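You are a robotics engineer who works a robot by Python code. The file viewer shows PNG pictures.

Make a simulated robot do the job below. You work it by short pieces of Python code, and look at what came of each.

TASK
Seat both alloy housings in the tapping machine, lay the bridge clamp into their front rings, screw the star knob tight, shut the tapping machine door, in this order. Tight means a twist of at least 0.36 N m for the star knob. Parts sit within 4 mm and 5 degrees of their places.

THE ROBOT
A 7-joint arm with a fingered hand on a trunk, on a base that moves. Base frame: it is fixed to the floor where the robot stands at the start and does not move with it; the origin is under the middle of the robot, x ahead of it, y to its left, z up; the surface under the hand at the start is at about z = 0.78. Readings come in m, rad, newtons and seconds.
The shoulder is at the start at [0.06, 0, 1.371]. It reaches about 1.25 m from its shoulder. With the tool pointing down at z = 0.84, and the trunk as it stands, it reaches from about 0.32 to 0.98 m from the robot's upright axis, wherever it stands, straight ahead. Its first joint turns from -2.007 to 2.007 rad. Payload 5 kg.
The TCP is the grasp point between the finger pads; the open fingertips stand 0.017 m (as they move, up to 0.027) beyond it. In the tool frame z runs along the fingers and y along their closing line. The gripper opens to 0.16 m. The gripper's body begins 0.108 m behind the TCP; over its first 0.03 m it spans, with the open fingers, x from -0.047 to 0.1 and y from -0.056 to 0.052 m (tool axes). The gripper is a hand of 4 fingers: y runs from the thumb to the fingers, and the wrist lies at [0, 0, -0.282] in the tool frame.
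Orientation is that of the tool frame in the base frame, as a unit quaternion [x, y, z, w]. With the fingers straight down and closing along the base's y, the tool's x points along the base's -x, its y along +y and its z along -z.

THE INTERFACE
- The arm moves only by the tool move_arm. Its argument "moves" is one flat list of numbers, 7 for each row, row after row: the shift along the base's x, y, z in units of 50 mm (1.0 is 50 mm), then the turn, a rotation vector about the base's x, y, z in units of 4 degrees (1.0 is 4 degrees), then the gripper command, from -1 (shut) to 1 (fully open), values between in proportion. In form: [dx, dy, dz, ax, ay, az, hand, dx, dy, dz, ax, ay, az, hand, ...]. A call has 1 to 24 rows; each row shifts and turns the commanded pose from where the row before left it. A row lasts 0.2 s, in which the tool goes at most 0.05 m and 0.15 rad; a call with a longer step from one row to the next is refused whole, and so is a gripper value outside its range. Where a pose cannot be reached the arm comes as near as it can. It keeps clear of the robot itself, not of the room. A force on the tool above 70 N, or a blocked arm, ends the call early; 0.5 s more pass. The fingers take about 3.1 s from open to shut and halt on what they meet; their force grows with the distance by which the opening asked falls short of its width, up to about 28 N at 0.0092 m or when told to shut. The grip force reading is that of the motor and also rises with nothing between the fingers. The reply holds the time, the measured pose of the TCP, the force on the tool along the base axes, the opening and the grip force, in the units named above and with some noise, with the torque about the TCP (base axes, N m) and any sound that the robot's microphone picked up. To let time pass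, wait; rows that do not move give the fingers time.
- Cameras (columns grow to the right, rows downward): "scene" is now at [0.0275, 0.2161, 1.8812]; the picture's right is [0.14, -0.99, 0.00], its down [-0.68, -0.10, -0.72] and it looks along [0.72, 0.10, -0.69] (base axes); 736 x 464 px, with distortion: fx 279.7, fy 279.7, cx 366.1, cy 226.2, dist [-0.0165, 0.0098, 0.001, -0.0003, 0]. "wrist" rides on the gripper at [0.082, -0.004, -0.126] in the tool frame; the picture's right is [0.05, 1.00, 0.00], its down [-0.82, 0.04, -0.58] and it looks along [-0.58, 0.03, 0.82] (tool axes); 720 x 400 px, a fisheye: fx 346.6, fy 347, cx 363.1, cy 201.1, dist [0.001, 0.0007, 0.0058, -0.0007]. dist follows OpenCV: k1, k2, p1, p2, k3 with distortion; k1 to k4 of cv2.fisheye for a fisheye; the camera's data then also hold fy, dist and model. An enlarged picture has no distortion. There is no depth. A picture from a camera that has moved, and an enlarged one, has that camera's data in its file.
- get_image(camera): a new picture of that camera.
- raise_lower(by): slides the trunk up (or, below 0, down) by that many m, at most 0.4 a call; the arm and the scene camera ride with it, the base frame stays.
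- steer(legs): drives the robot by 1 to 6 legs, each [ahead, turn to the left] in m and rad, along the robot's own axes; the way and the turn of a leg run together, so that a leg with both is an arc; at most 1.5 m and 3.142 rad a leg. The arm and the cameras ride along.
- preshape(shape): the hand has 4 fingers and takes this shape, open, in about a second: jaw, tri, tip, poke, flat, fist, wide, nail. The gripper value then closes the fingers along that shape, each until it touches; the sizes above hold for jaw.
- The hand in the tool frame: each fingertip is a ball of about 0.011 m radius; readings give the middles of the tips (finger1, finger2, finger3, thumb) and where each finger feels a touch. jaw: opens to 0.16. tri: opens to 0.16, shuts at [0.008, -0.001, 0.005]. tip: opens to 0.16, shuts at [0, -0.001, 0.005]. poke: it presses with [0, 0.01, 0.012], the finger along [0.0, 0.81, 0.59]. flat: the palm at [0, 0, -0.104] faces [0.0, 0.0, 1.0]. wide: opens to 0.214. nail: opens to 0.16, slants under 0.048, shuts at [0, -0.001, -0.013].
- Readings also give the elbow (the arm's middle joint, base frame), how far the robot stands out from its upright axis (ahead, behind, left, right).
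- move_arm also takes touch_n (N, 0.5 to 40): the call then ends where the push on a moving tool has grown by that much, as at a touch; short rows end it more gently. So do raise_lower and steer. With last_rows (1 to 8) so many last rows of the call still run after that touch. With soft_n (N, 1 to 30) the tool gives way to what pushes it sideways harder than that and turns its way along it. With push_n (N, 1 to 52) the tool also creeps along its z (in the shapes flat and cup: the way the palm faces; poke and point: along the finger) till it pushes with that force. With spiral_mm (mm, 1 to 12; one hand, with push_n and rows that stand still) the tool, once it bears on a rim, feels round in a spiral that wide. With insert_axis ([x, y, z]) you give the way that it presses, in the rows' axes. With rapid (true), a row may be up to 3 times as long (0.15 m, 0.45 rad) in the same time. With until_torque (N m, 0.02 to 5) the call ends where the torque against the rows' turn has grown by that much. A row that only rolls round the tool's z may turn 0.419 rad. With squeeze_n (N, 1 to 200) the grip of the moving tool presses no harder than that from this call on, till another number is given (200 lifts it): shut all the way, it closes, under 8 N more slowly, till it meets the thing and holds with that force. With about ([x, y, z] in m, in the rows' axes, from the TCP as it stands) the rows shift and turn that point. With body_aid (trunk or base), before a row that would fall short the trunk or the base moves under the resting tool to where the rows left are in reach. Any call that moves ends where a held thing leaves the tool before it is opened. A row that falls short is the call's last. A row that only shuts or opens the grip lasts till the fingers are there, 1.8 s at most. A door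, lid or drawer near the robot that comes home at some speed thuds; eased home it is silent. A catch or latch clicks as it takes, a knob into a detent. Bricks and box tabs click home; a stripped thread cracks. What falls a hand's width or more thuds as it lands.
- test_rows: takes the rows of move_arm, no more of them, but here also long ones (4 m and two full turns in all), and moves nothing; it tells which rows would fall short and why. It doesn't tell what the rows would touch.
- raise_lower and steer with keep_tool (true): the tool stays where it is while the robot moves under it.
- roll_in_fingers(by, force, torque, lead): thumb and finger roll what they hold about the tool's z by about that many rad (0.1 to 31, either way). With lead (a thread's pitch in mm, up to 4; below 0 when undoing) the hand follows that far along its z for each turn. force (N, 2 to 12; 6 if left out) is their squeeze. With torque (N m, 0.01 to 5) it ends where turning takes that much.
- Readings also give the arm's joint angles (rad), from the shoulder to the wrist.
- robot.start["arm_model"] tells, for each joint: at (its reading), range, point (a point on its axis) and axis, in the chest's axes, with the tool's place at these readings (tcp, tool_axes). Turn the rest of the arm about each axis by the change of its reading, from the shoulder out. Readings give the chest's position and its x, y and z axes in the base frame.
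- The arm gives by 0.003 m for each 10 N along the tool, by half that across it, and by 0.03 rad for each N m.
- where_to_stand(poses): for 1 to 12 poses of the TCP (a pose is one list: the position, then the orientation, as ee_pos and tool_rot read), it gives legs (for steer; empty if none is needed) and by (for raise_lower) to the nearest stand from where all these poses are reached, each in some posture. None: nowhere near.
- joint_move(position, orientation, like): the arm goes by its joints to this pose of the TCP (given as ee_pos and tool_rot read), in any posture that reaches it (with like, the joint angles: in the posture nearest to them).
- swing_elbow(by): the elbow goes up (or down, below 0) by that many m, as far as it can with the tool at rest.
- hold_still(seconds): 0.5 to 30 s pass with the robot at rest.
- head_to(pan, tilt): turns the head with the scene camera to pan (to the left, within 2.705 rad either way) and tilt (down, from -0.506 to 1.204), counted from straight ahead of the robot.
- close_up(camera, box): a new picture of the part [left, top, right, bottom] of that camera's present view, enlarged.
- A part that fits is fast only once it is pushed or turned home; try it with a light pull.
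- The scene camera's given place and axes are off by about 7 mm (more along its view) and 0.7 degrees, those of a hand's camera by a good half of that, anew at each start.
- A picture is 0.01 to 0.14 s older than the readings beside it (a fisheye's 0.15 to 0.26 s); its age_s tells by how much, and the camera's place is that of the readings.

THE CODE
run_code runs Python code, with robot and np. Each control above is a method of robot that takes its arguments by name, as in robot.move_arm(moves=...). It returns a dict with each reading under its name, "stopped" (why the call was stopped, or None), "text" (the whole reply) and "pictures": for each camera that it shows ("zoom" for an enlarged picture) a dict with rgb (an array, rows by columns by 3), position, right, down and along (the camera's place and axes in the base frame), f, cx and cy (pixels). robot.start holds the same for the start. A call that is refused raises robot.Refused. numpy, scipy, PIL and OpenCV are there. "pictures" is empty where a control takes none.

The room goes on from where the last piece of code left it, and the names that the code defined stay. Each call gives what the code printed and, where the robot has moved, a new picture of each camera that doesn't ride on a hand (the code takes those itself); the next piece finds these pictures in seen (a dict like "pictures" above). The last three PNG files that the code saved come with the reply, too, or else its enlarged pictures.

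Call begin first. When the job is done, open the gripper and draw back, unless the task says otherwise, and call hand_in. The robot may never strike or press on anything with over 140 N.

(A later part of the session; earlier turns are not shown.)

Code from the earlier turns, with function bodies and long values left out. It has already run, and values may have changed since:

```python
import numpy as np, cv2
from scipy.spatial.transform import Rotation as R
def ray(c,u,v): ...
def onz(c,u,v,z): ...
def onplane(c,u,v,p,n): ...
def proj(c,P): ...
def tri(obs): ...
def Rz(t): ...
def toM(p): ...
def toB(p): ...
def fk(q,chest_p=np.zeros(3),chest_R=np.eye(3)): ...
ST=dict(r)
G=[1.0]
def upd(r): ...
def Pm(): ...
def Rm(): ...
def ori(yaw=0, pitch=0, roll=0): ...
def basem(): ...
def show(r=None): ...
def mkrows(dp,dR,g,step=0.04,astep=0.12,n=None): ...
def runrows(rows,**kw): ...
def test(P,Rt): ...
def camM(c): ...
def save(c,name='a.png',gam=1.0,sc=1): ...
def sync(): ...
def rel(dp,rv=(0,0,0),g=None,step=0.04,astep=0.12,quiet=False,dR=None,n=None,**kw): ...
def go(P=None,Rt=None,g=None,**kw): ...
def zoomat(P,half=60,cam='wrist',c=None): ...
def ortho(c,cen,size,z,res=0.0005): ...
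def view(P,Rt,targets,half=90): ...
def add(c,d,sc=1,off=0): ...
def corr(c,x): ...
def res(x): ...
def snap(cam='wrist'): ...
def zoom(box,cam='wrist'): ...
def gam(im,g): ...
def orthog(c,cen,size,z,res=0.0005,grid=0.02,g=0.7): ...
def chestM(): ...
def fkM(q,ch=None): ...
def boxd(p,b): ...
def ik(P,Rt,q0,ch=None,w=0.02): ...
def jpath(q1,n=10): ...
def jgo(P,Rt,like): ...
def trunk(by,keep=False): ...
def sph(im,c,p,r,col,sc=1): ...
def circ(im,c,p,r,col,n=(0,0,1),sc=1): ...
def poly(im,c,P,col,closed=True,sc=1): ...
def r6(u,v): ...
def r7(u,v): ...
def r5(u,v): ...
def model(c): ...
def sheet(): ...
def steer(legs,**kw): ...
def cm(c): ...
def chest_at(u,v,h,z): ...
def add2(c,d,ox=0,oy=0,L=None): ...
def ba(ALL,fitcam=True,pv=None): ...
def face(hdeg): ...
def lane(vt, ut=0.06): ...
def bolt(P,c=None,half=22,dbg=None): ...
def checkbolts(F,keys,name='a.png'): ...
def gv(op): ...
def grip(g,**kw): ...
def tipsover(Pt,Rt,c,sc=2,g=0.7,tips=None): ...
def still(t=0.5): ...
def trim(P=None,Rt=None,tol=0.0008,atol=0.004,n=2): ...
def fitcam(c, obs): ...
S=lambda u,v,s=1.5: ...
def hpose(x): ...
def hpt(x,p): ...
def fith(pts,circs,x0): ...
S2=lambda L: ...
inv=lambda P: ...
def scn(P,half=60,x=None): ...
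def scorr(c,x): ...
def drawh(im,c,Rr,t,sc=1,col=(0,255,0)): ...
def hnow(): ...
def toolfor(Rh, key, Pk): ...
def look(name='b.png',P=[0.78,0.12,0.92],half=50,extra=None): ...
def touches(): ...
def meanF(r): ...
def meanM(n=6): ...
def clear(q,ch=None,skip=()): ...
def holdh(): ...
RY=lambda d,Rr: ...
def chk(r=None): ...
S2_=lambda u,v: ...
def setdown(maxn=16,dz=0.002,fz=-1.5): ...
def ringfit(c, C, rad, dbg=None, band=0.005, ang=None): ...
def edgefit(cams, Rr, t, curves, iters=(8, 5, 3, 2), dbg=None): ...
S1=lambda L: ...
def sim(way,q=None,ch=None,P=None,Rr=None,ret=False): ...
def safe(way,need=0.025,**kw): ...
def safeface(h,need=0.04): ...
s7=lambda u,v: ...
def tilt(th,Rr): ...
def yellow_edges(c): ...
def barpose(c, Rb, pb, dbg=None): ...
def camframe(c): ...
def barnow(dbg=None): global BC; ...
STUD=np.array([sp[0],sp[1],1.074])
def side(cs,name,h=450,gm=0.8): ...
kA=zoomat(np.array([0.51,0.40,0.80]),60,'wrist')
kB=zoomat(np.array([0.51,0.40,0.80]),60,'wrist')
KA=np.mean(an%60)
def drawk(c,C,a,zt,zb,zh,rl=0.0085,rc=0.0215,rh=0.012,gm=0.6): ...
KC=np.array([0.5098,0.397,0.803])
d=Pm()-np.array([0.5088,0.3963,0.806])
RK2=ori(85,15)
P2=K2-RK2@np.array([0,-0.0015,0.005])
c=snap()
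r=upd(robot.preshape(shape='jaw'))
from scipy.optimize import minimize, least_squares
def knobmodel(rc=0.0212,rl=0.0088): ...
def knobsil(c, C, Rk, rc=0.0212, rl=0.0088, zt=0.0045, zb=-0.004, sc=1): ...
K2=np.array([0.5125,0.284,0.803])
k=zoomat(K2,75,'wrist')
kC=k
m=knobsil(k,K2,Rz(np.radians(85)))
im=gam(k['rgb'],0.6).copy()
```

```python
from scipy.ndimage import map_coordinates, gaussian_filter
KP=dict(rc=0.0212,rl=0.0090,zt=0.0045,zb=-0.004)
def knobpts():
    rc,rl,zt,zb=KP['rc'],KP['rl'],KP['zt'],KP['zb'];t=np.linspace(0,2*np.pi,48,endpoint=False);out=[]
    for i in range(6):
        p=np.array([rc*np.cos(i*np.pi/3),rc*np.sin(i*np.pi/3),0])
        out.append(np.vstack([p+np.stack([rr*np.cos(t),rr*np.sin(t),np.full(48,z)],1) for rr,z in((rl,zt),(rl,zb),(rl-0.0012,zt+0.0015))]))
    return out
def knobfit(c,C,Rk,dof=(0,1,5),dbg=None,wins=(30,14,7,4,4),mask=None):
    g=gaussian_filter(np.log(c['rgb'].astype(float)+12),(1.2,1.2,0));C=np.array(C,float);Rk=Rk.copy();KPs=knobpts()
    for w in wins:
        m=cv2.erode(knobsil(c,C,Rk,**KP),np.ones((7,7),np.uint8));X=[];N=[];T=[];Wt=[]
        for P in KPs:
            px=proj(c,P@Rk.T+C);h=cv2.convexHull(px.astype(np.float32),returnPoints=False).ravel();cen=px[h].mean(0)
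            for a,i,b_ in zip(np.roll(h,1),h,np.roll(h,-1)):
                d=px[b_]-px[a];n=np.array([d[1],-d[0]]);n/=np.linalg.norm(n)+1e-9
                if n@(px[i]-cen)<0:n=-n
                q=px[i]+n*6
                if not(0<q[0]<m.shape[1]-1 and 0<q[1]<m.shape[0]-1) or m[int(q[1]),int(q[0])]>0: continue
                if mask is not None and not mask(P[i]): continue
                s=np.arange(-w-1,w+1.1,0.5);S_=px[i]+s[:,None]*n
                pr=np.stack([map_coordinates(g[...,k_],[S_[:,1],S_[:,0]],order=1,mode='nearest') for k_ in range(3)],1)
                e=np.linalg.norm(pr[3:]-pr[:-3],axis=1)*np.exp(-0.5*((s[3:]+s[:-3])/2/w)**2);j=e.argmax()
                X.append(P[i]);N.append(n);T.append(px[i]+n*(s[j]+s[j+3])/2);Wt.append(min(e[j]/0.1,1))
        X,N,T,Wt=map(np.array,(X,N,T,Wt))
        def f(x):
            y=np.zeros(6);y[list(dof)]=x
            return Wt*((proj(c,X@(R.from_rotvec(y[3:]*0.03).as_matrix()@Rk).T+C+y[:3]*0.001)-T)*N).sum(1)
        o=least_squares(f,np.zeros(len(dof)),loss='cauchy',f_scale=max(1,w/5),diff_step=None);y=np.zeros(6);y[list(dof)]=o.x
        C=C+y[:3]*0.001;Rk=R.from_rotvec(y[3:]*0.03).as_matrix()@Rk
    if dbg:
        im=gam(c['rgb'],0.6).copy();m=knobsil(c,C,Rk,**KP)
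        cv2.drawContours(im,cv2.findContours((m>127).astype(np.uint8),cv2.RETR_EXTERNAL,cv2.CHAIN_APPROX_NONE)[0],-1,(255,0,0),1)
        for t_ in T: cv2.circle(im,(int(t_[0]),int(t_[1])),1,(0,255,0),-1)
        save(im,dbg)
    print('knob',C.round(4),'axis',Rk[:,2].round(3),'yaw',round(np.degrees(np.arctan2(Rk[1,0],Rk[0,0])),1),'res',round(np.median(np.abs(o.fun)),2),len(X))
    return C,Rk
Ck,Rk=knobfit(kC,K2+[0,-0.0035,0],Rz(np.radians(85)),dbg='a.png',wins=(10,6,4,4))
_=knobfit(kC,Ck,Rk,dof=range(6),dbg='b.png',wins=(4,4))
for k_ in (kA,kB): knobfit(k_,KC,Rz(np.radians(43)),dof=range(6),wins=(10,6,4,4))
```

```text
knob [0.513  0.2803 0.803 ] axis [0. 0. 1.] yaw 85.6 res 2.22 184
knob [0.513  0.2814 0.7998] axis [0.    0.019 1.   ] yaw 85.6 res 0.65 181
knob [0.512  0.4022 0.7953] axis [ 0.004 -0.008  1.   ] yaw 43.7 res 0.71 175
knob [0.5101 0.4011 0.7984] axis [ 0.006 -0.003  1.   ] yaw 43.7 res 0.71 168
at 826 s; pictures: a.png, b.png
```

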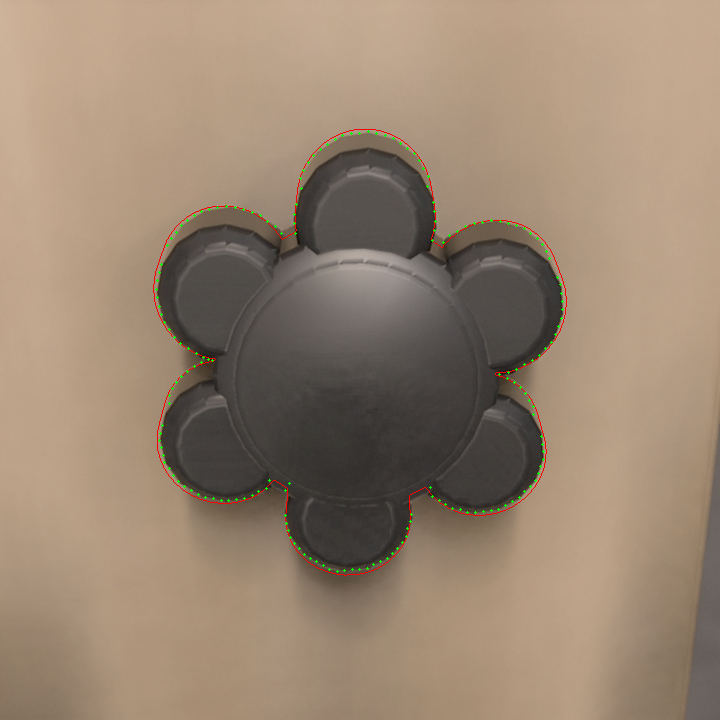

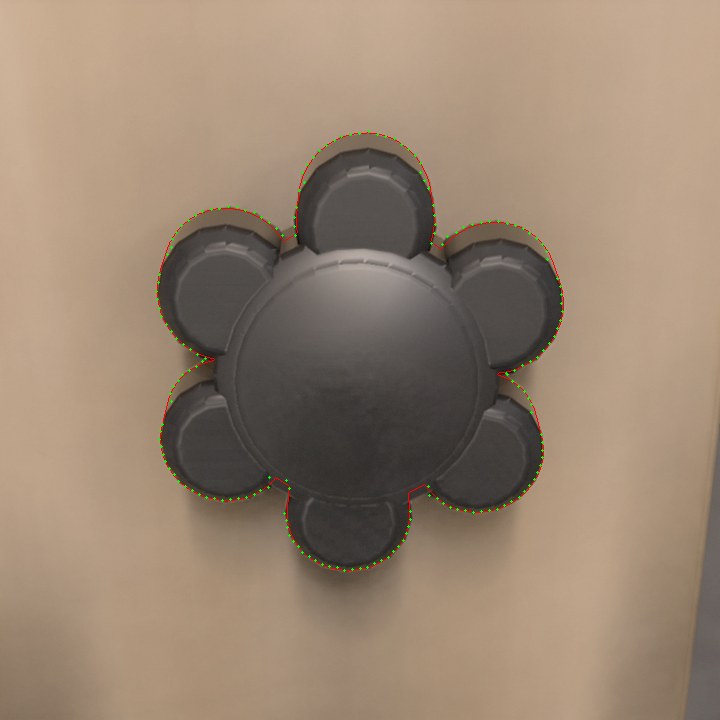

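```python
KP.update(rc=0.0210,rl=0.0087)
Ck,Rk=knobfit(kC,Ck,Rk,wins=(4,4))
RG=ori(85.6); PG=Ck-RG@np.array([0,-0.0015,0.005])
r=go(PG+[0,0,0.025],RG,step=0.015,quiet=True); trim()
k=zoomat(Ck,100,'wrist'); Ck2,Rk2=knobfit(k,Ck,Rk,wins=(14,7,4,4),dbg='a.png'); knobfit(k,Ck2,Rk2,dof=range(6),wins=(4,4))
print(Pm())
```

```text
knob [0.513  0.2801 0.803 ] axis [0. 0. 1.] yaw 85.6 res 0.96 185
knob [0.5135 0.2811 0.803 ] axis [0. 0. 1.] yaw 85.5 res 1.2 174
knob [0.5135 0.2805 0.8045] axis [-0.003  0.02   1.   ] yaw 85.6 res 0.71 174
[0.5123 0.2801 0.8325]
at 829 s; pictures: scene, a.png
```

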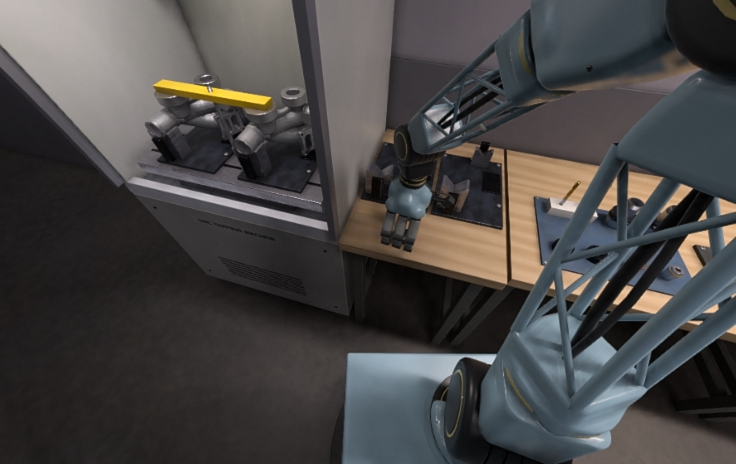

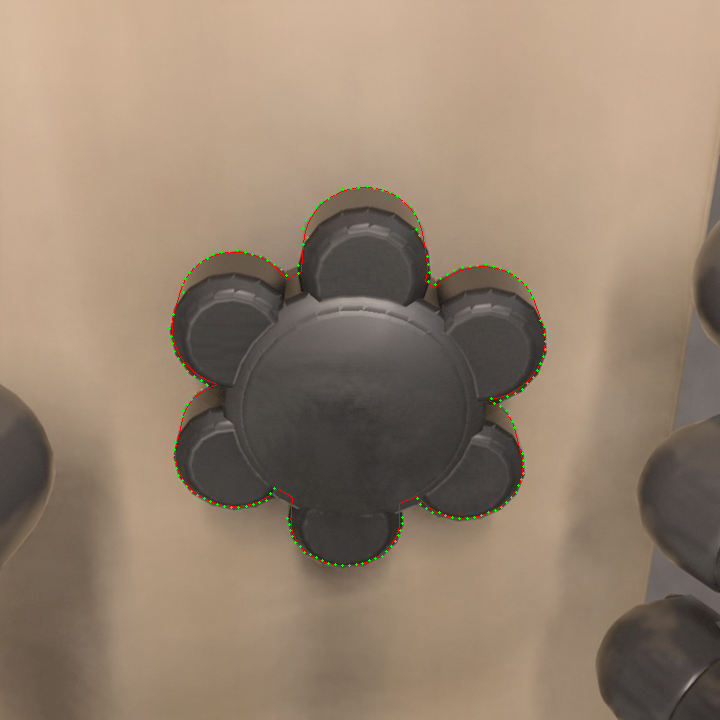

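```python
Ck=np.array([0.5133,0.2806,0.8032]); PG=Ck-RG@np.array([0,-0.0015,0.005])
r=go(PG,RG,step=0.006,touch_n=4,quiet=True); trim(); print(Pm())
r=grip(-1,squeeze_n=12); r=still(1.0); show(r); print(ST['fingertips'],meanF(r))
c=snap(); save(c,'w.png',0.8)
k=zoomat(Ck,110,'wrist'); Ck2,Rk2=knobfit(k,Ck,Rk,dof=range(6),wins=(10,6,4,4),dbg='a.png')
print('in tool',Rm().T@(Ck2-Pm()),Rm().T@Rk2[:,2])
```

```text
[0.5099 0.2811 0.808 ]
t 836.1 P [0.5101 0.2813 0.8081] ypr [85.51  0.28 -0.19] F [ 0.2  0.3 -0.3] M [-0.03 -0.01  0.05] open 0.0336 gf 3.8
   q [0.278, 0.216, 0.545, 2.316, -0.187, 0.641, -2.384] elb [0.26  0.091 1.433] base [0.0604 0.0512 0.277 ] chest z 0.9534 STOP: None
   > mean force: [0.05, 0.0, 0.03]
   > touch: [[0.0241, 0.0049, 0.0067], -, [-0.0249, 0.0024, 0.0068], [0.0018, -0.0302, 0.0047]]
[[0.0297, 0.011, 0.0072], [-0.0002, 0.0335, 0.0058], [-0.029, 0.0099, 0.0077], [0.0005, -0.0402, 0.0044]] [0.0478 0.0146 0.03  ]
knob [0.5136 0.2827 0.804 ] axis [-0.022 -0.037  0.999] yaw 86.6 res 0.86 174
in tool [-0.0016 -0.0034  0.0041] [ 0.0338  0.0159 -0.9993]
at 836 s; pictures: scene, w.png, a.png
```

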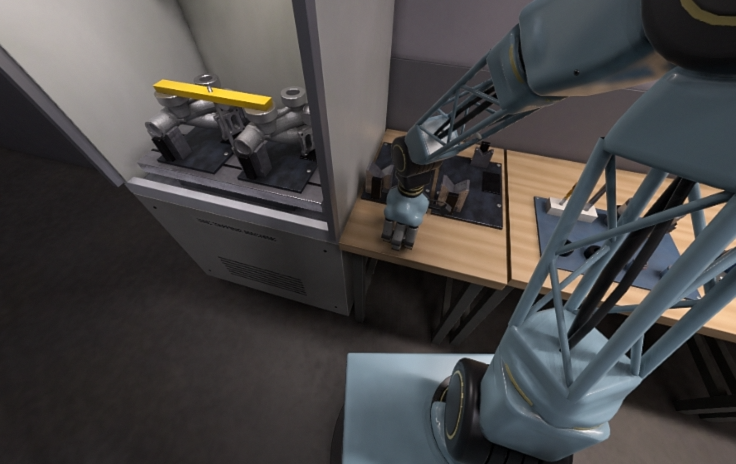

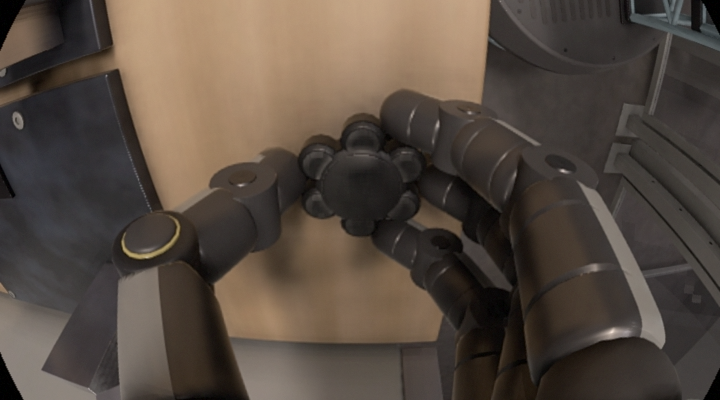

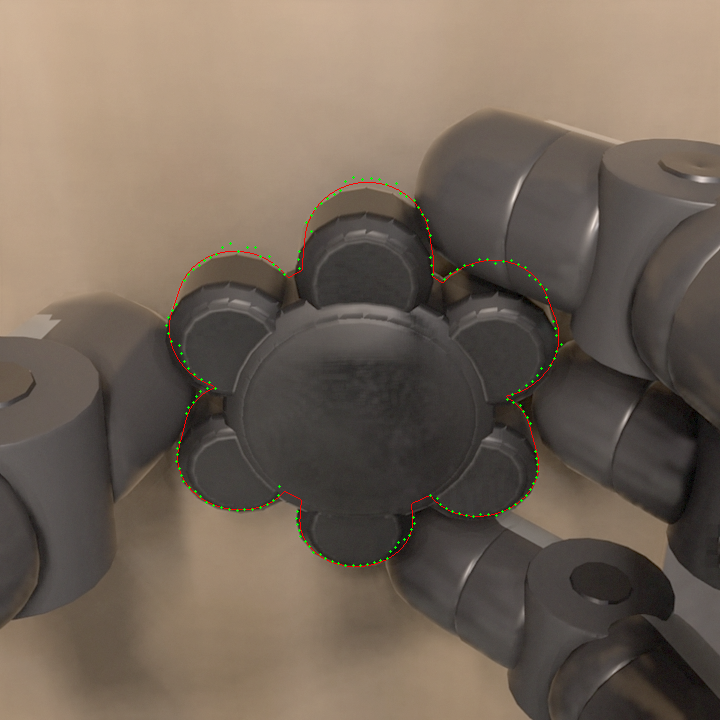

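```python
r=grip(-1,squeeze_n=15); r=still(1.5); show(r); print(ST['fingertips'],meanF(r))
```

```text
t 838.2 P [0.5102 0.2813 0.8079] ypr [85.51  0.28 -0.19] F [-0.7 -0.1 -0.3] M [ 0.    0.   -0.01] open 0.031 gf 14.4
   q [0.278, 0.216, 0.545, 2.318, -0.187, 0.641, -2.384] elb [0.261 0.089 1.433] base [0.0604 0.0512 0.277 ] chest z 0.9534 STOP: None
   > mean force: [-0.24, 0.14, -0.01]
   > touch: [[0.0258, 0.0043, 0.0069], [-0.0045, 0.0229, 0.0062], [-0.0262, 0.0035, 0.006], [0.0004, -0.0286, 0.0038]]
[[0.0297, 0.011, 0.0072], [0.0009, 0.0296, 0.0061], [-0.0299, 0.0115, 0.0058], [0.0001, -0.036, 0.0041]] [-0.2705  0.0636 -0.01  ]
at 838 s; pictures: scene
```

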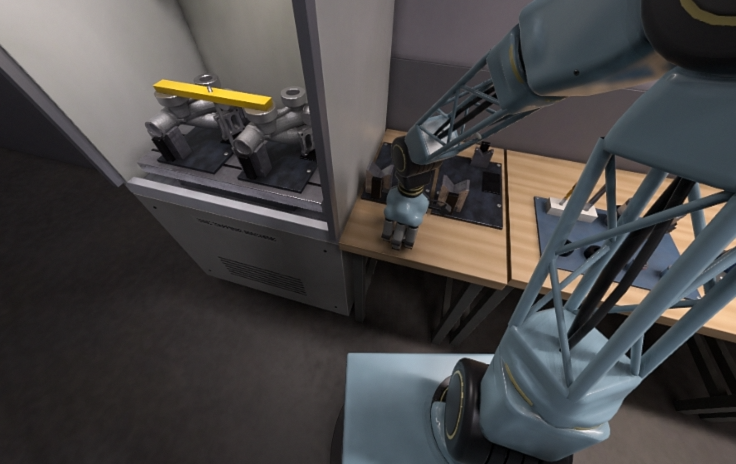

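```python
k=zoomat(Ck,110,'wrist'); Ck2,Rk2=knobfit(k,Ck2,Rk2,dof=range(6),wins=(10,6,4,4)); print('in tool',Rm().T@(Ck2-Pm()),Rm().T@Rk2[:,2])
def relcam(k,C,Rk):
    Rc,pc=camframe(k);return Rc.T@Rk,Rc.T@(C-pc)
KCAM=relcam(k,Ck2,Rk2); KCAM0=KCAM
def knobnow(dbg=None,wins=(8,5,4,4)):
    global KCAM
    k=zoomat(Pm()+Rm()@[0,-0.002,0.005],110,'wrist');Rc,pc=camframe(k)
    C,Rk=knobfit(k,pc+Rc@KCAM[1],Rc@KCAM[0],dof=range(6),wins=wins,dbg=dbg);KCAM=relcam(k,C,Rk)
    print('   in tool',(Rm().T@(C-Pm())).round(4),(Rm().T@Rk[:,2]).round(3));return C,Rk
r=rel([0,0,0.02],step=0.006,quiet=True); r=still(1.0); print(Pm(),meanF(r),ST['opening'],ST['gripper_force'],ST.get('touch'))
C_,R_=knobnow('a.png')
```

```text
knob [0.5139 0.2834 0.8043] axis [-0.02  -0.018  1.   ] yaw 87.4 res 0.84 174
in tool [-0.0023 -0.0035  0.0036] [ 0.0142  0.0149 -0.9998]
[0.5106 0.2807 0.8303] [ 0.0096  0.0029 -0.6   ] 0.031 15.2 [[0.0257, 0.0034, 0.0072], [-0.0055, 0.023, 0.006], [-0.026, 0.0044, 0.0064], [0.0006, -0.0275, 0.0031]]
knob [0.514  0.2827 0.8252] axis [-0.017 -0.022  1.   ] yaw 87.7 res 0.77 175
   in tool [-0.0022 -0.0032  0.0051] [ 0.02   0.009 -1.   ]
at 840 s; pictures: scene, a.png
```

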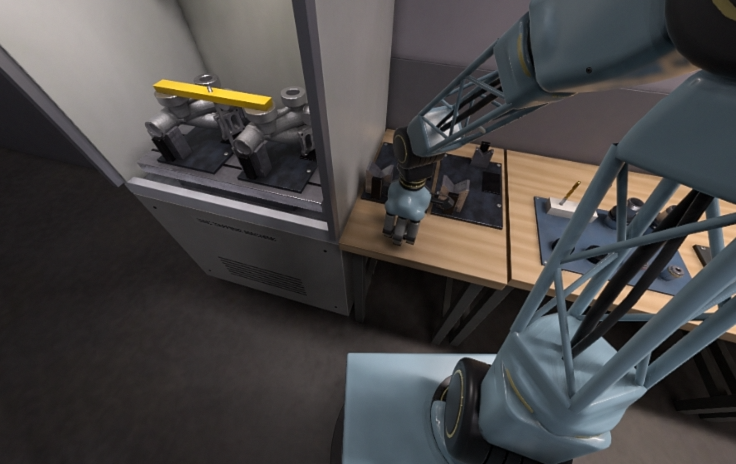

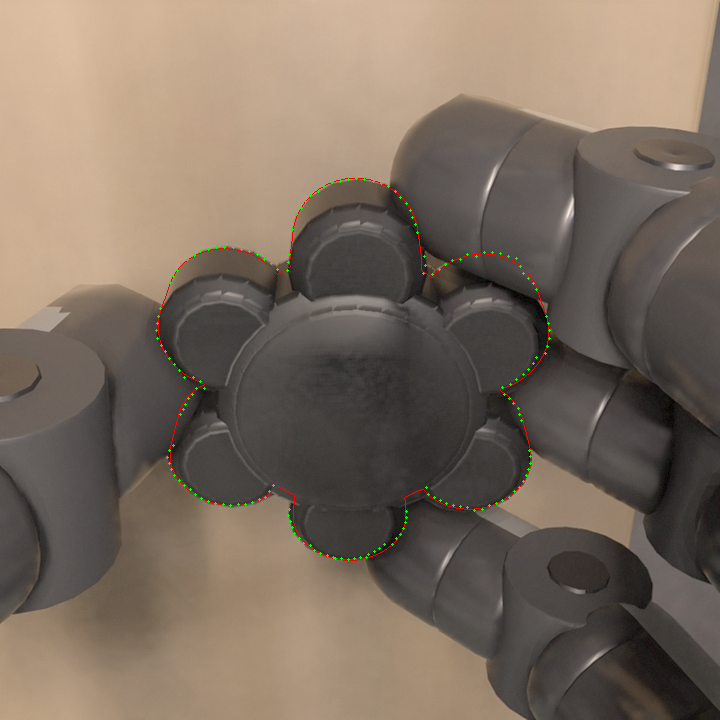

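```python
safe([([0.51,0.26,0.93],ori(70)),([0.50,0.20,0.96],ori(15))],step=0.03,astep=0.1)
trunk(0.10)
safe([([0.476,0.175,1.06],ori(15))],step=0.03)
C_,R_=knobnow(); print(ST['gripper_force'])
```

```text
[0.51 0.26 0.93] q [ 0.35 -0.01  0.52  2.22  0.    0.93 -2.34] elb [0.15 0.09 1.45] clr 0.111 ('hand', 'bvR') min|q6| 0.81 err 0.0
[0.5  0.2  0.96] q [ 0.46 -0.12  0.48  2.24  0.06  1.   -1.58] elb [0.1  0.09 1.45] clr 0.14 ('wrist', 'wallR') min|q6| 0.94 err 0.0
t 844.1 P [0.4996 0.2011 0.9604] ypr [15.07  0.46  0.01] F [-1.1 -0.9  0. ] M [-0.01  0.03  0.  ] open 0.0309 gf 15.2
   q [0.431, -0.12, 0.454, 2.244, 0.061, 1.0, -1.569] elb [0.103 0.092 1.452] base [0.0604 0.0512 0.277 ] chest z 0.9534 STOP: None
   > touch: [[0.0259, 0.0038, 0.0073], [-0.0052, 0.0235, 0.0053], [-0.0263, 0.0039, 0.0059], [0.0001, -0.028, 0.0046]]
   > joints allow a turn about the tool's z of: [0.0, -1.396]
t 845.8 P [0.4996 0.2024 1.0605] ypr [15.3   0.35 -0.11] F [ 0.8  0.  -0.4] M [-0.02  0.   -0.04] open 0.0309 gf 15.3
   q [0.461, -0.12, 0.485, 2.243, 0.065, 1.0, -1.574] elb [0.1   0.093 1.553] base [0.0604 0.0512 0.277 ] chest z 1.0526 STOP: None
   > touch: [[0.0258, 0.0033, 0.0077], [-0.0046, 0.0221, 0.0045], [-0.0267, 0.0037, 0.0055], [0.0006, -0.027, 0.0041]]
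[0.476 0.175 1.06 ] q [ 0.47 -0.18  0.44  2.3   0.09  1.01 -1.65] elb [0.07 0.1  1.55] clr 0.215 ('wrist', 'wallR') min|q6| 1.01 err 0.0
t 846.7 P [0.4751 0.1744 1.0626] ypr [15.18  0.46  0.01] F [ 0.1 -0.5 -0.2] M [-0.03  0.06  0.01] open 0.0309 gf 14.9
   q [0.417, -0.188, 0.382, 2.306, 0.084, 1.005, -1.646] elb [0.066 0.093 1.552] base [0.0604 0.0512 0.277 ] chest z 1.0529 STOP: None
   > touch: [[0.0262, 0.0042, 0.0066], [-0.0049, 0.0226, 0.0052], [-0.0258, 0.0045, 0.0061], [0.0008, -0.0276, 0.0036]]
   > joints allow a turn about the tool's z of: [0.349, -1.396]
knob [0.4772 0.1719 1.0571] axis [-0.038  0.008  0.999] yaw 17.0 res 0.82 175
   in tool [-0.0014 -0.0029  0.0055] [ 0.027  0.018 -0.999]
14.9
at 847 s; pictures: scene, 1151_zoom.png
```

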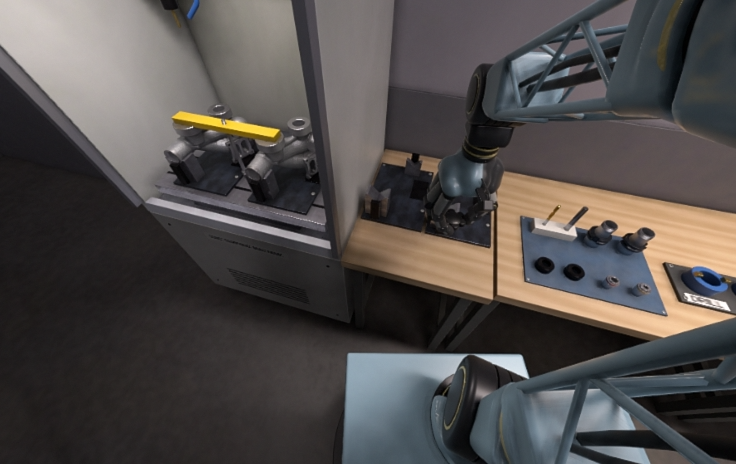

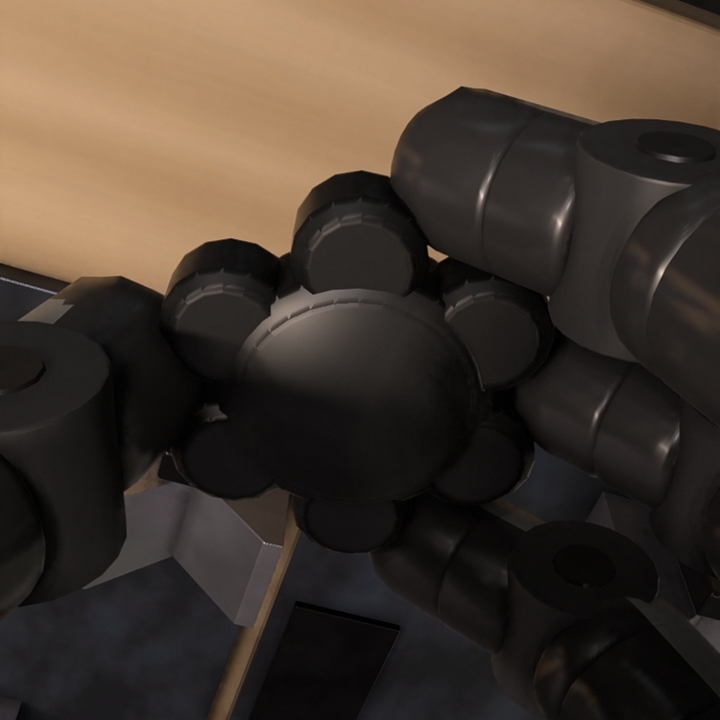

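```python
r=safeface(90); r=lane(0.80); print(basem())
r=safeface(8); print(basem()); sync(); print(Pm())
upd(robot.head_to(pan=-0.2,tilt=0.6));
C_,R_=knobnow()
c=snap(); save(c,'w.png',0.8)
```

```text
(0.072, 'wrist', 'wallR')
t 850.4 P [0.0576 0.4854 1.0618] ypr [89.04  0.35 -0.11] F [ 0.6 -0.1 -1. ] M [ 0.04 -0.03  0.01] open 0.0309 gf 14.3
   q [0.417, -0.187, 0.386, 2.304, 0.08, 1.005, -1.641] elb [0.024 0.069 1.552] base [0.0599 0.0526 1.564 ] chest z 1.0529 STOP: None
   > touch: [[0.0262, 0.0032, 0.0061], [-0.0052, 0.0219, 0.0051], [-0.0261, 0.0041, 0.0063], [0.0011, -0.0284, 0.0039]]
t 853.0 P [0.0608 0.931  1.0625] ypr [89.04  0.35 -0.11] F [-0.5  0.5 -0.4] M [-0.04 -0.02  0.  ] open 0.0309 gf 14.9
   q [0.417, -0.187, 0.386, 2.304, 0.08, 1.007, -1.641] elb [0.023 0.514 1.549] base [0.0641 0.499  1.564 ] chest z 1.0537 STOP: None
   > touch: [[0.0264, 0.003, 0.0063], [-0.0055, 0.0231, 0.0049], [-0.0256, 0.0044, 0.0062], [0.0013, -0.0283, 0.0034]]
t 853.7 P [0.0514 0.9301 1.062 ] ypr [90.28  0.44 -0.18] F [-0.3 -0.6 -0.6] M [-0.02 -0.02  0.02] open 0.0309 gf 15.1
   q [0.417, -0.187, 0.386, 2.304, 0.08, 1.005, -1.641] elb [0.027 0.517 1.55 ] base [0.0641 0.4975 1.584 ] chest z 1.0537 STOP: None
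   > touch: [[0.0265, 0.0024, 0.0062], [-0.0055, 0.0217, 0.0046], [-0.0261, 0.0037, 0.0061], [0.0011, -0.0281, 0.0033]]
t 856.1 P [0.0482 1.2288 1.0628] ypr [90.28  0.44 -0.18] F [ 0.5 -0.5 -1.1] M [ 0.01 -0.04  0.02] open 0.0309 gf 14.7
   q [0.417, -0.187, 0.384, 2.304, 0.082, 1.005, -1.642] elb [0.024 0.814 1.554] base [0.0547 0.7975 1.578 ] chest z 1.0543 STOP: None
   > touch: [[0.0262, 0.0024, 0.006], [-0.0054, 0.0216, 0.0053], [-0.0252, 0.004, 0.0062], [0.0017, -0.0278, 0.0039]]
[0.0547 0.7975 1.578 ]
(0.091, 'wrist', 'wallL')
t 860.1 P [0.4871 0.8549 1.0622] ypr [6.46 0.34 0.03] F [-0.5 -0.6 -0.2] M [-0.02 -0.01 -0.01] open 0.0308 gf 14.9
   q [0.417, -0.185, 0.382, 2.304, 0.082, 1.005, -1.644] elb [0.07  0.834 1.551] base [0.0539 0.8006 0.121 ] chest z 1.0543 STOP: None
   > touch: [[0.0261, 0.0032, 0.0069], [-0.0051, 0.0216, 0.0049], [-0.0267, 0.004, 0.0058], [0.0009, -0.0278, 0.0046]]
[0.0539 0.8006 0.121 ]
[0.4871 0.8549 1.0622]
knob [0.4893 0.853  1.0585] axis [-0.023  0.02   0.999] yaw 8.0 res 1.1 174
   in tool [-0.0021 -0.0033  0.0046] [ 0.014  0.021 -0.999]
at 861 s; pictures: scene, w.png
```

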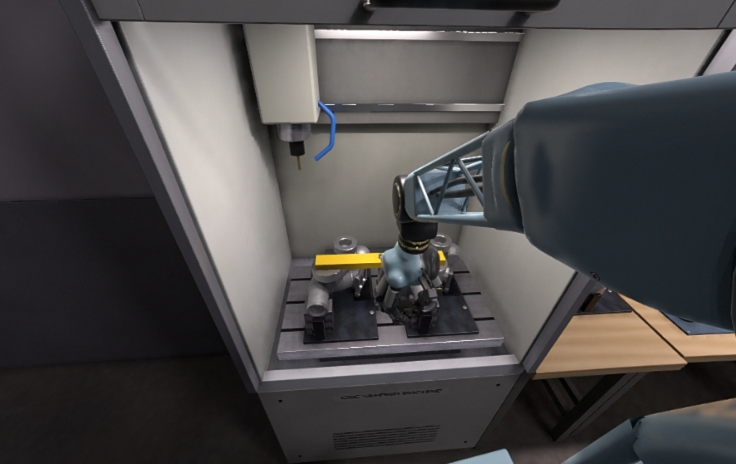

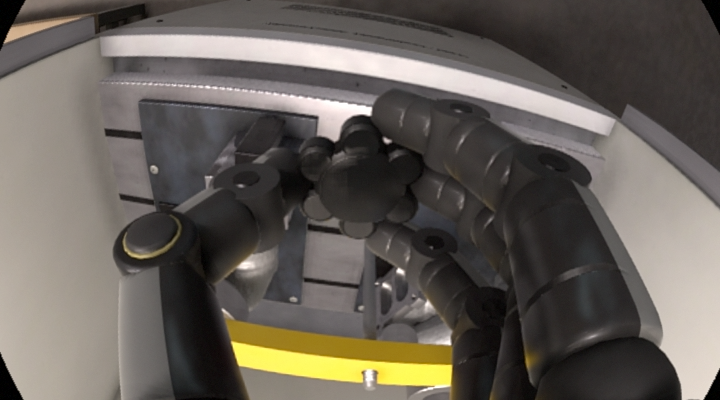

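```python
safe([([0.55,0.868,1.11],ori(15))],step=0.03)
trunk(-0.08,keep=True)
safe([([0.58,0.875,1.15],ori(60))],step=0.03,astep=0.1)
safe([([0.663,0.891,1.16],ori(60))],step=0.03,astep=0.1)
trim()
c=snap(); save(c,'w.png',0.8)
print(STUD)
z=zoomat(STUD,40,'wrist'); save(z,'a.png')
```

```text
[0.55  0.868 1.11 ] q [ 0.4  -0.09  0.4   2.11  0.04  1.12 -1.73] elb [0.12 0.82 1.56] clr 0.062 ('fore', 'handle') min|q6| 1.06 err 0.0
t 862.4 P [0.5516 0.8678 1.1102] ypr [15.07 -0.23 -0.12] F [-0.4 -0.7  0.3] M [ 0.   -0.01  0.05] open 0.0308 gf 14.6
   q [0.387, -0.084, 0.386, 2.101, 0.033, 1.121, -1.726] elb [0.118 0.82  1.556] base [0.0539 0.8006 0.123 ] chest z 1.0543 STOP: None
   > touch: [[0.0261, 0.0029, 0.0051], [-0.0056, 0.0227, 0.0049], [-0.026, 0.0037, 0.0061], [0.0015, -0.0277, 0.0039]]
   > joints allow a turn about the tool's z of: [1.222, -1.222]
t 864.2 P [0.5512 0.8671 1.1109] ypr [14.95  0.   -0.11] F [ 0.9  0.4 -0.6] M [ 0.   -0.01 -0.01] open 0.0307 gf 14.6
   q [0.403, -0.134, 0.379, 1.963, 0.049, 1.302, -1.747] elb [0.096 0.828 1.473] base [0.0539 0.8006 0.123 ] chest z 0.9724 STOP: None
   > touch: [[0.026, 0.0029, 0.0056], [-0.0035, 0.0207, 0.005], [-0.0264, 0.0038, 0.0061], [0.001, -0.0281, 0.0042]]
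[0.58  0.875 1.15 ] q [ 0.34 -0.08  0.35  1.83  0.03  1.39 -2.49] elb [0.12 0.82 1.47] clr 0.061 ('fore', 'door') min|q6| 1.32 err 0.0
t 866.2 P [0.5807 0.8723 1.1516] ypr [60.09 -0.11  0.04] F [ 0.1  0.4 -0.1] M [-0.02  0.01 -0.01] open 0.0307 gf 16.0
   q [0.326, -0.077, 0.325, 1.826, 0.023, 1.389, -2.498] elb [0.125 0.816 1.474] base [0.0539 0.8006 0.123 ] chest z 0.9725 STOP: None
   > touch: [[0.0258, 0.0023, 0.0055], [-0.0038, 0.0216, 0.0054], [-0.0258, 0.0042, 0.006], [0.0012, -0.0277, 0.0041]]
   > joints allow a turn about the tool's z of: [2.443, -0.524]
[0.663 0.891 1.16 ] q [ 0.29  0.1   0.35  1.62 -0.03  1.43 -2.42] elb [0.21 0.8  1.47] clr 0.043 ('fore', 'door') min|q6| 1.4 err 0.0
t 867.3 P [0.6633 0.891  1.1616] ypr [59.83 -0.26 -0.02] F [-0.2 -0.4 -0.3] M [ 0.01 -0.02  0.04] open 0.0307 gf 15.4
   q [0.286, 0.101, 0.349, 1.62, -0.037, 1.431, -2.424] elb [0.209 0.802 1.466] base [0.0538 0.8006 0.123 ] chest z 0.9725 STOP: None
   > touch: [[0.0267, 0.0032, 0.006], [-0.0041, 0.022, 0.0055], [-0.0259, 0.0036, 0.0057], [0.0009, -0.0277, 0.0041]]
   > joints allow a turn about the tool's z of: [5.411, -0.524]
[0.6632 0.8911 1.074 ]
at 869 s; pictures: scene, w.png, a.png
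```

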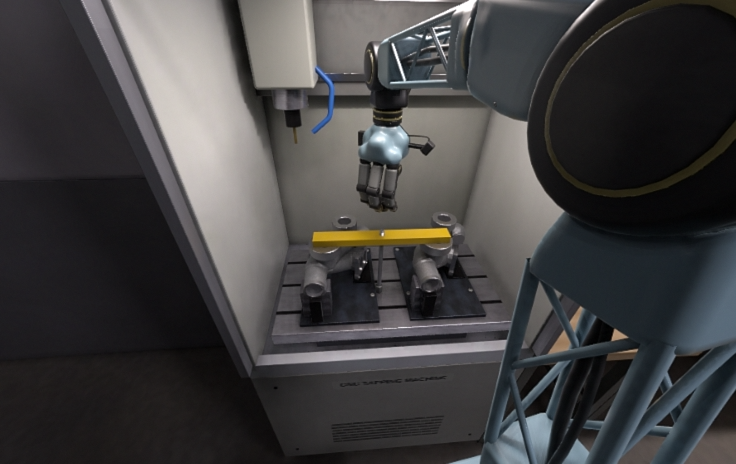

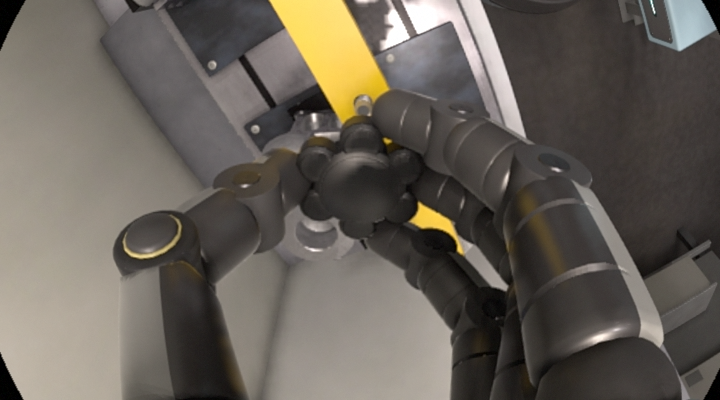

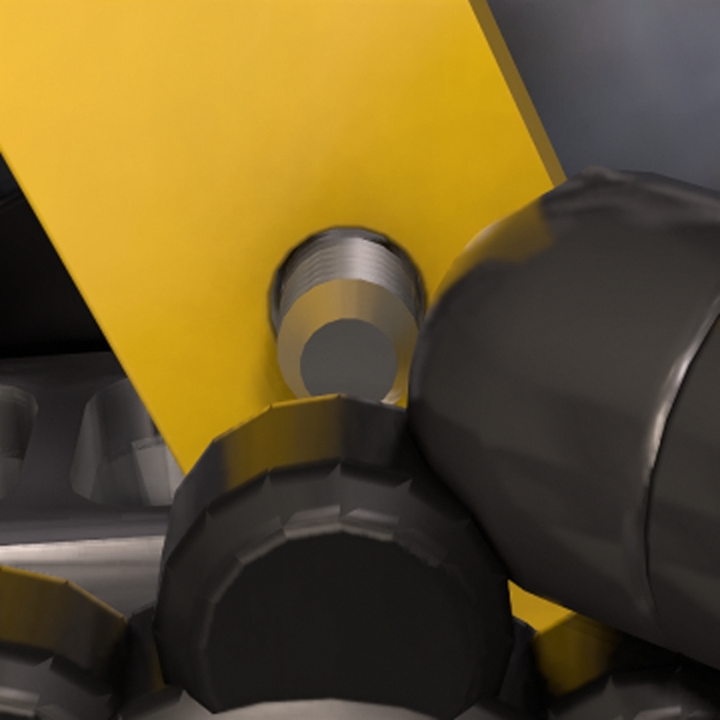

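```python
print(onz(z,349,365,1.074))
SV=[]
for yaw in (60,-30,-120):
    Rr=ori(yaw); P=np.array([0.663,0.891,1.135])+Rr[:,0]*0.03
    go(P,Rr,step=0.02,astep=0.12,quiet=True); trim(); still(0.5)
    z=zoomat(STUD,35,'wrist'); SV.append(z); print(Pm())
    
save(np.hstack([cv2.resize(z['rgb'],(480,480)) for z in SV]),'a.png')
```

```text
[0.6639 0.8899 1.074 ]
[0.6474 0.8649 1.1344]
[0.6363 0.9059 1.1363]
[0.6779 0.9171 1.1355]
at 884 s; pictures: scene, a.png
```

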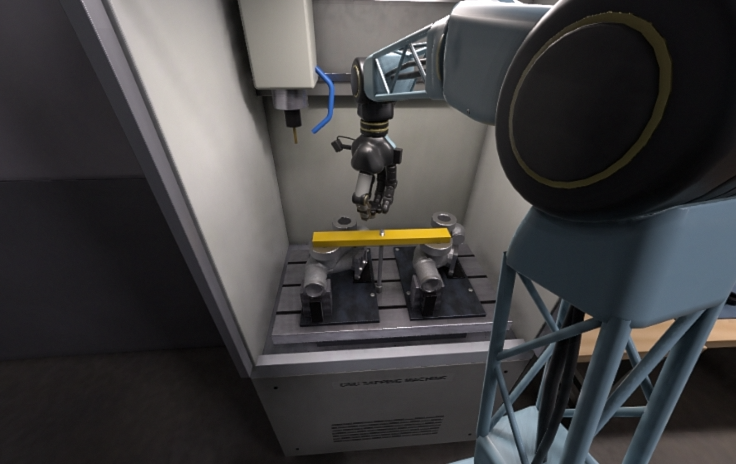

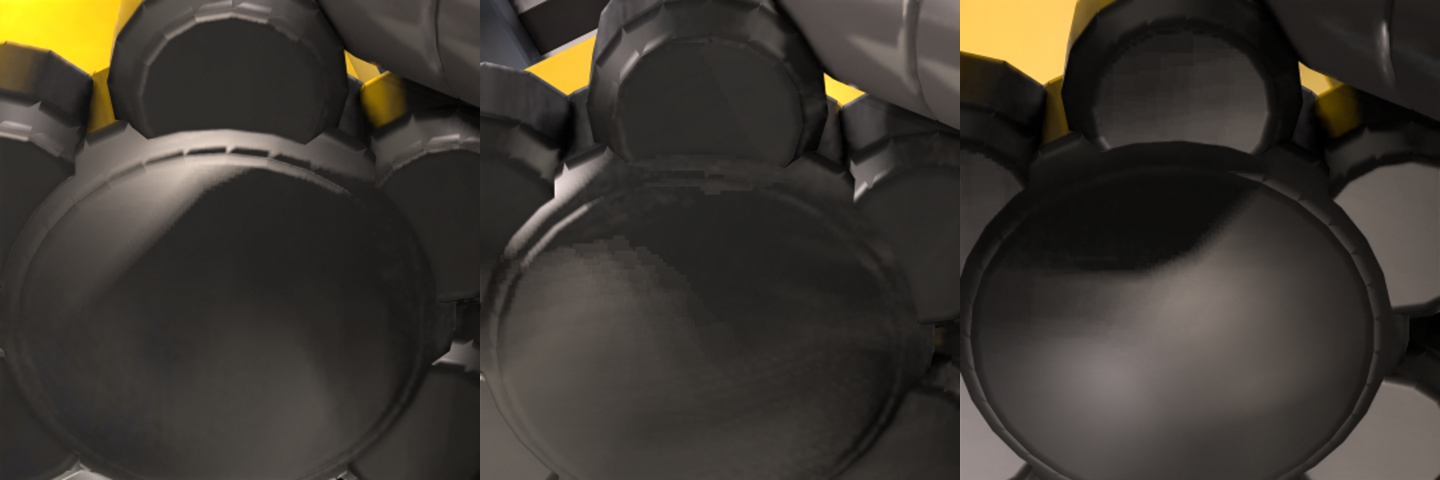

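```python
SV=[]
for yaw in (-120,-30,60):
    Rr=ori(yaw); P=np.array([0.663,0.891,1.125])-Rr[:,0]*0.03
    go(P,Rr,step=0.02,astep=0.12,quiet=True); trim(); still(0.5)
    z=zoomat(STUD,25,'wrist'); SV.append(z); print(Pm())
    if yaw==-30: 
        s=scn(np.array([0.675,0.885,1.09]),22); save(s,'s.png',0.7)
save(np.hstack([cv2.resize(z['rgb'],(480,480)) for z in SV]),'a.png')
for z in SV:
    d=[];o=ringfit(z,STUD,0.004,d);print(o)
```

```text
[0.6473 0.865  1.1256]
[0.6886 0.876  1.1244]
[0.6776 0.9169 1.1254]
[ 0.0004 -0.0002]
[ 0.0002 -0.0006]
[ 0.0022 -0.001 ]
at 900 s; pictures: scene, s.png, a.png
```

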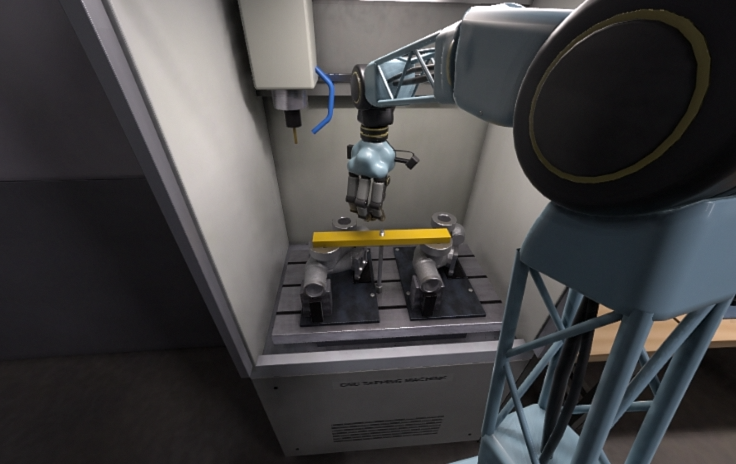

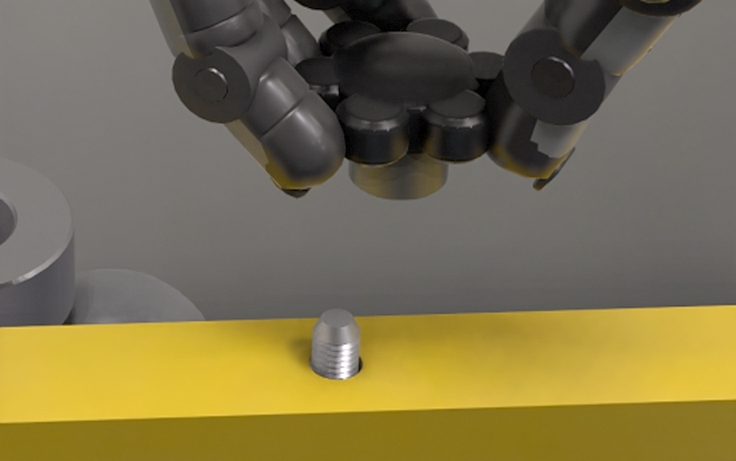

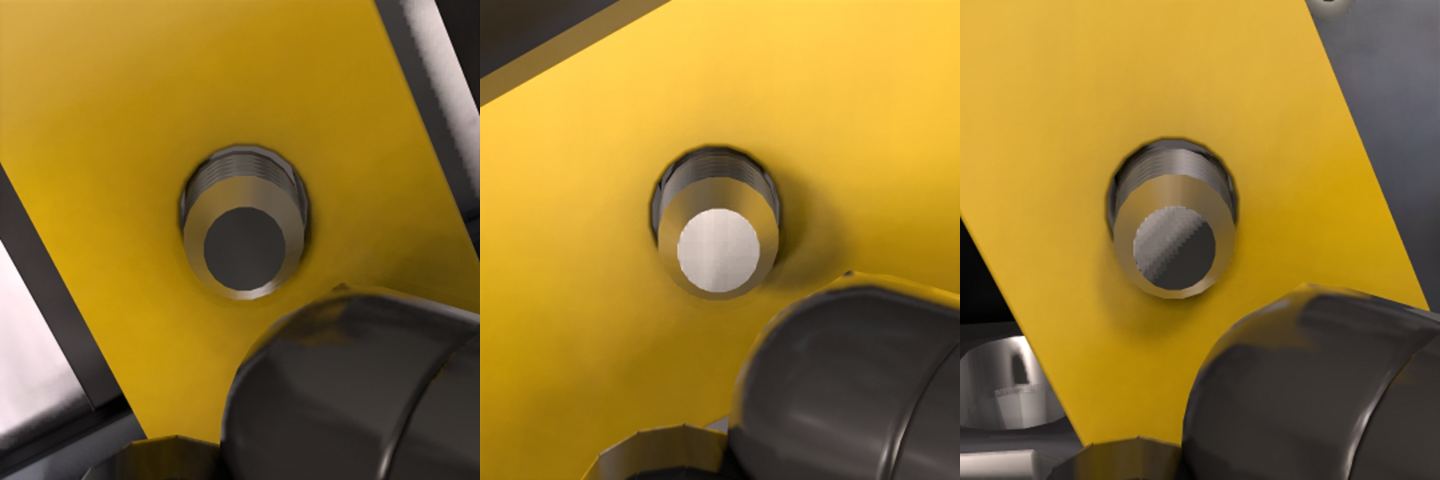

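```python
STUD=np.array([0.6641,0.8905,1.074])
KB=np.array([-0.002,-0.0033,0.028])
def overstud(yaw,h):
    Rr=ori(yaw);return STUD+[0,0,h]-Rr@KB,Rr
P,Rr=overstud(0,0.015); go(P,Rr,step=0.02,quiet=True)
P,Rr=overstud(0,0.005); go(P,Rr,step=0.005,touch_n=2,quiet=True); trim(); r=still(0.6); print(Pm(),meanF(r))
C_,R_=knobnow('a.png'); print('hub bottom',C_-0.023*R_[:,2])
s=scn(STUD+[0,0,0.005],18); save(s,'s.png',0.7)
```

```text
[0.6624 0.8941 1.1073] [-0.113   0.1641 -0.61  ]
knob [0.6644 0.8923 1.1015] axis [-0.018  0.     1.   ] yaw 1.1 res 0.8 175
   in tool [-0.002  -0.0018  0.0058] [ 0.014 -0.001 -1.   ]
hub bottom [0.6648 0.8923 1.0785]
at 906 s; pictures: scene, a.png, s.png
```

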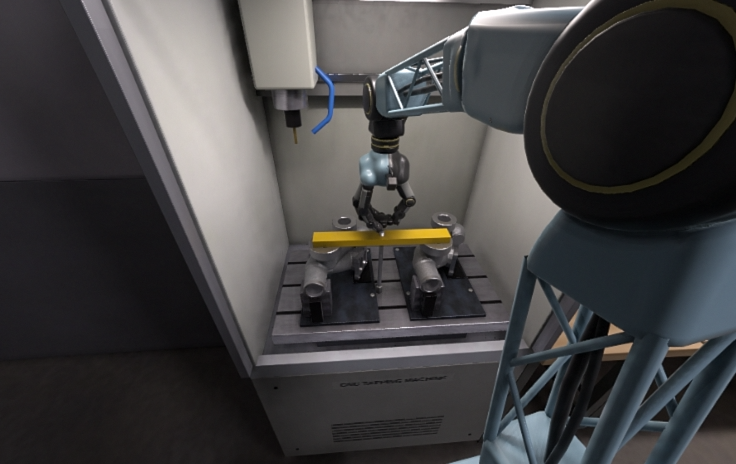

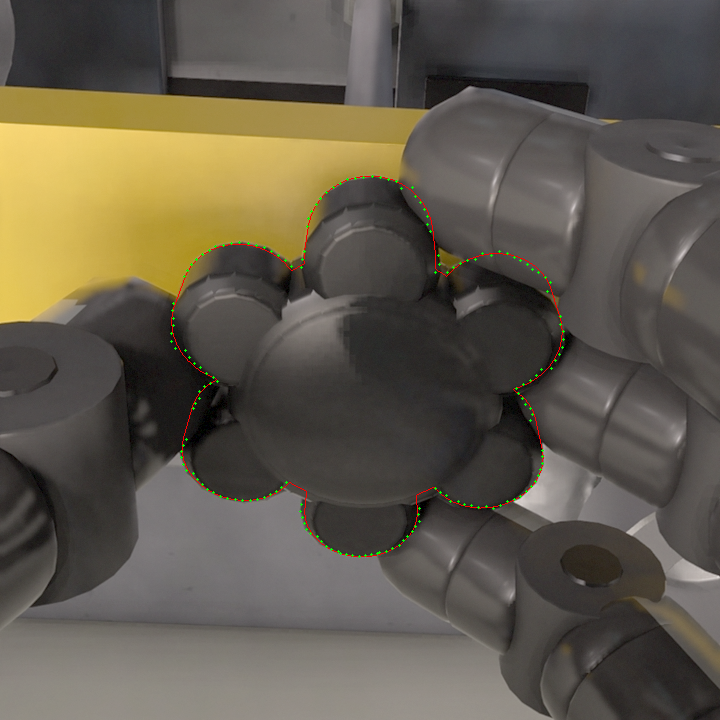

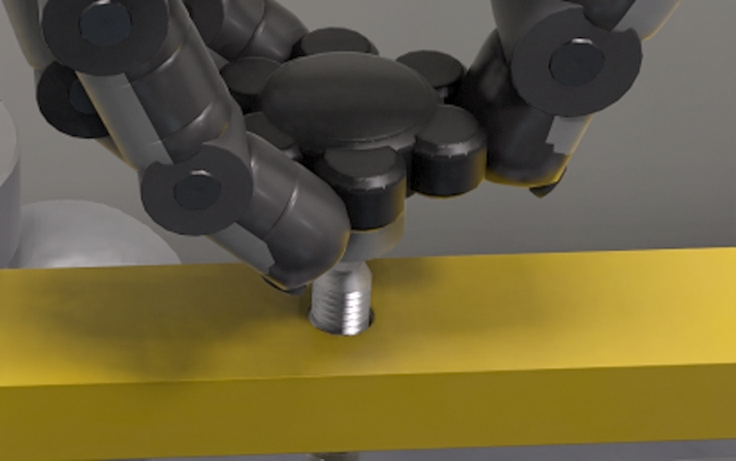

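```python
s=scn(STUD+[0,0,0.005],16)
print(s['position'])
# shift picture model so that the bar hole matches
def ov(s,dpx,C,Rk,name):
    c=dict(s);c['cx']=s['cx']+dpx[0];c['cy']=s['cy']+dpx[1]
    im=cv2.resize(gam(s['rgb'],0.6),None,fx=2,fy=2,interpolation=cv2.INTER_CUBIC)
    circ(im,c,[STUD[0],STUD[1],1.059],0.007,(255,0,0),sc=2);circ(im,c,STUD,0.004,(255,0,0),sc=2);circ(im,c,STUD-[0,0,0.004],0.006,(255,0,0),sc=2)
    circ(im,c,C-0.023*Rk[:,2],0.012,(0,0,255),n=Rk[:,2],sc=2)
    for i in range(6):
        p=C+Rk@[0.021*np.cos(i*np.pi/3),0.021*np.sin(i*np.pi/3),0]
        for z_ in (0.0045,-0.004): circ(im,c,p+z_*Rk[:,2],0.0087,(0,255,0),n=Rk[:,2],sc=2)
    save(im,name);return c
print(proj(s,[STUD[0],STUD[1],1.059]))
cc=ov(s,(0,0),C_,R_,'s.png')
```

```text
[0.0687 0.9832 1.4989]
[[364.7446 325.3356]]
at 906 s; pictures: s.png
```

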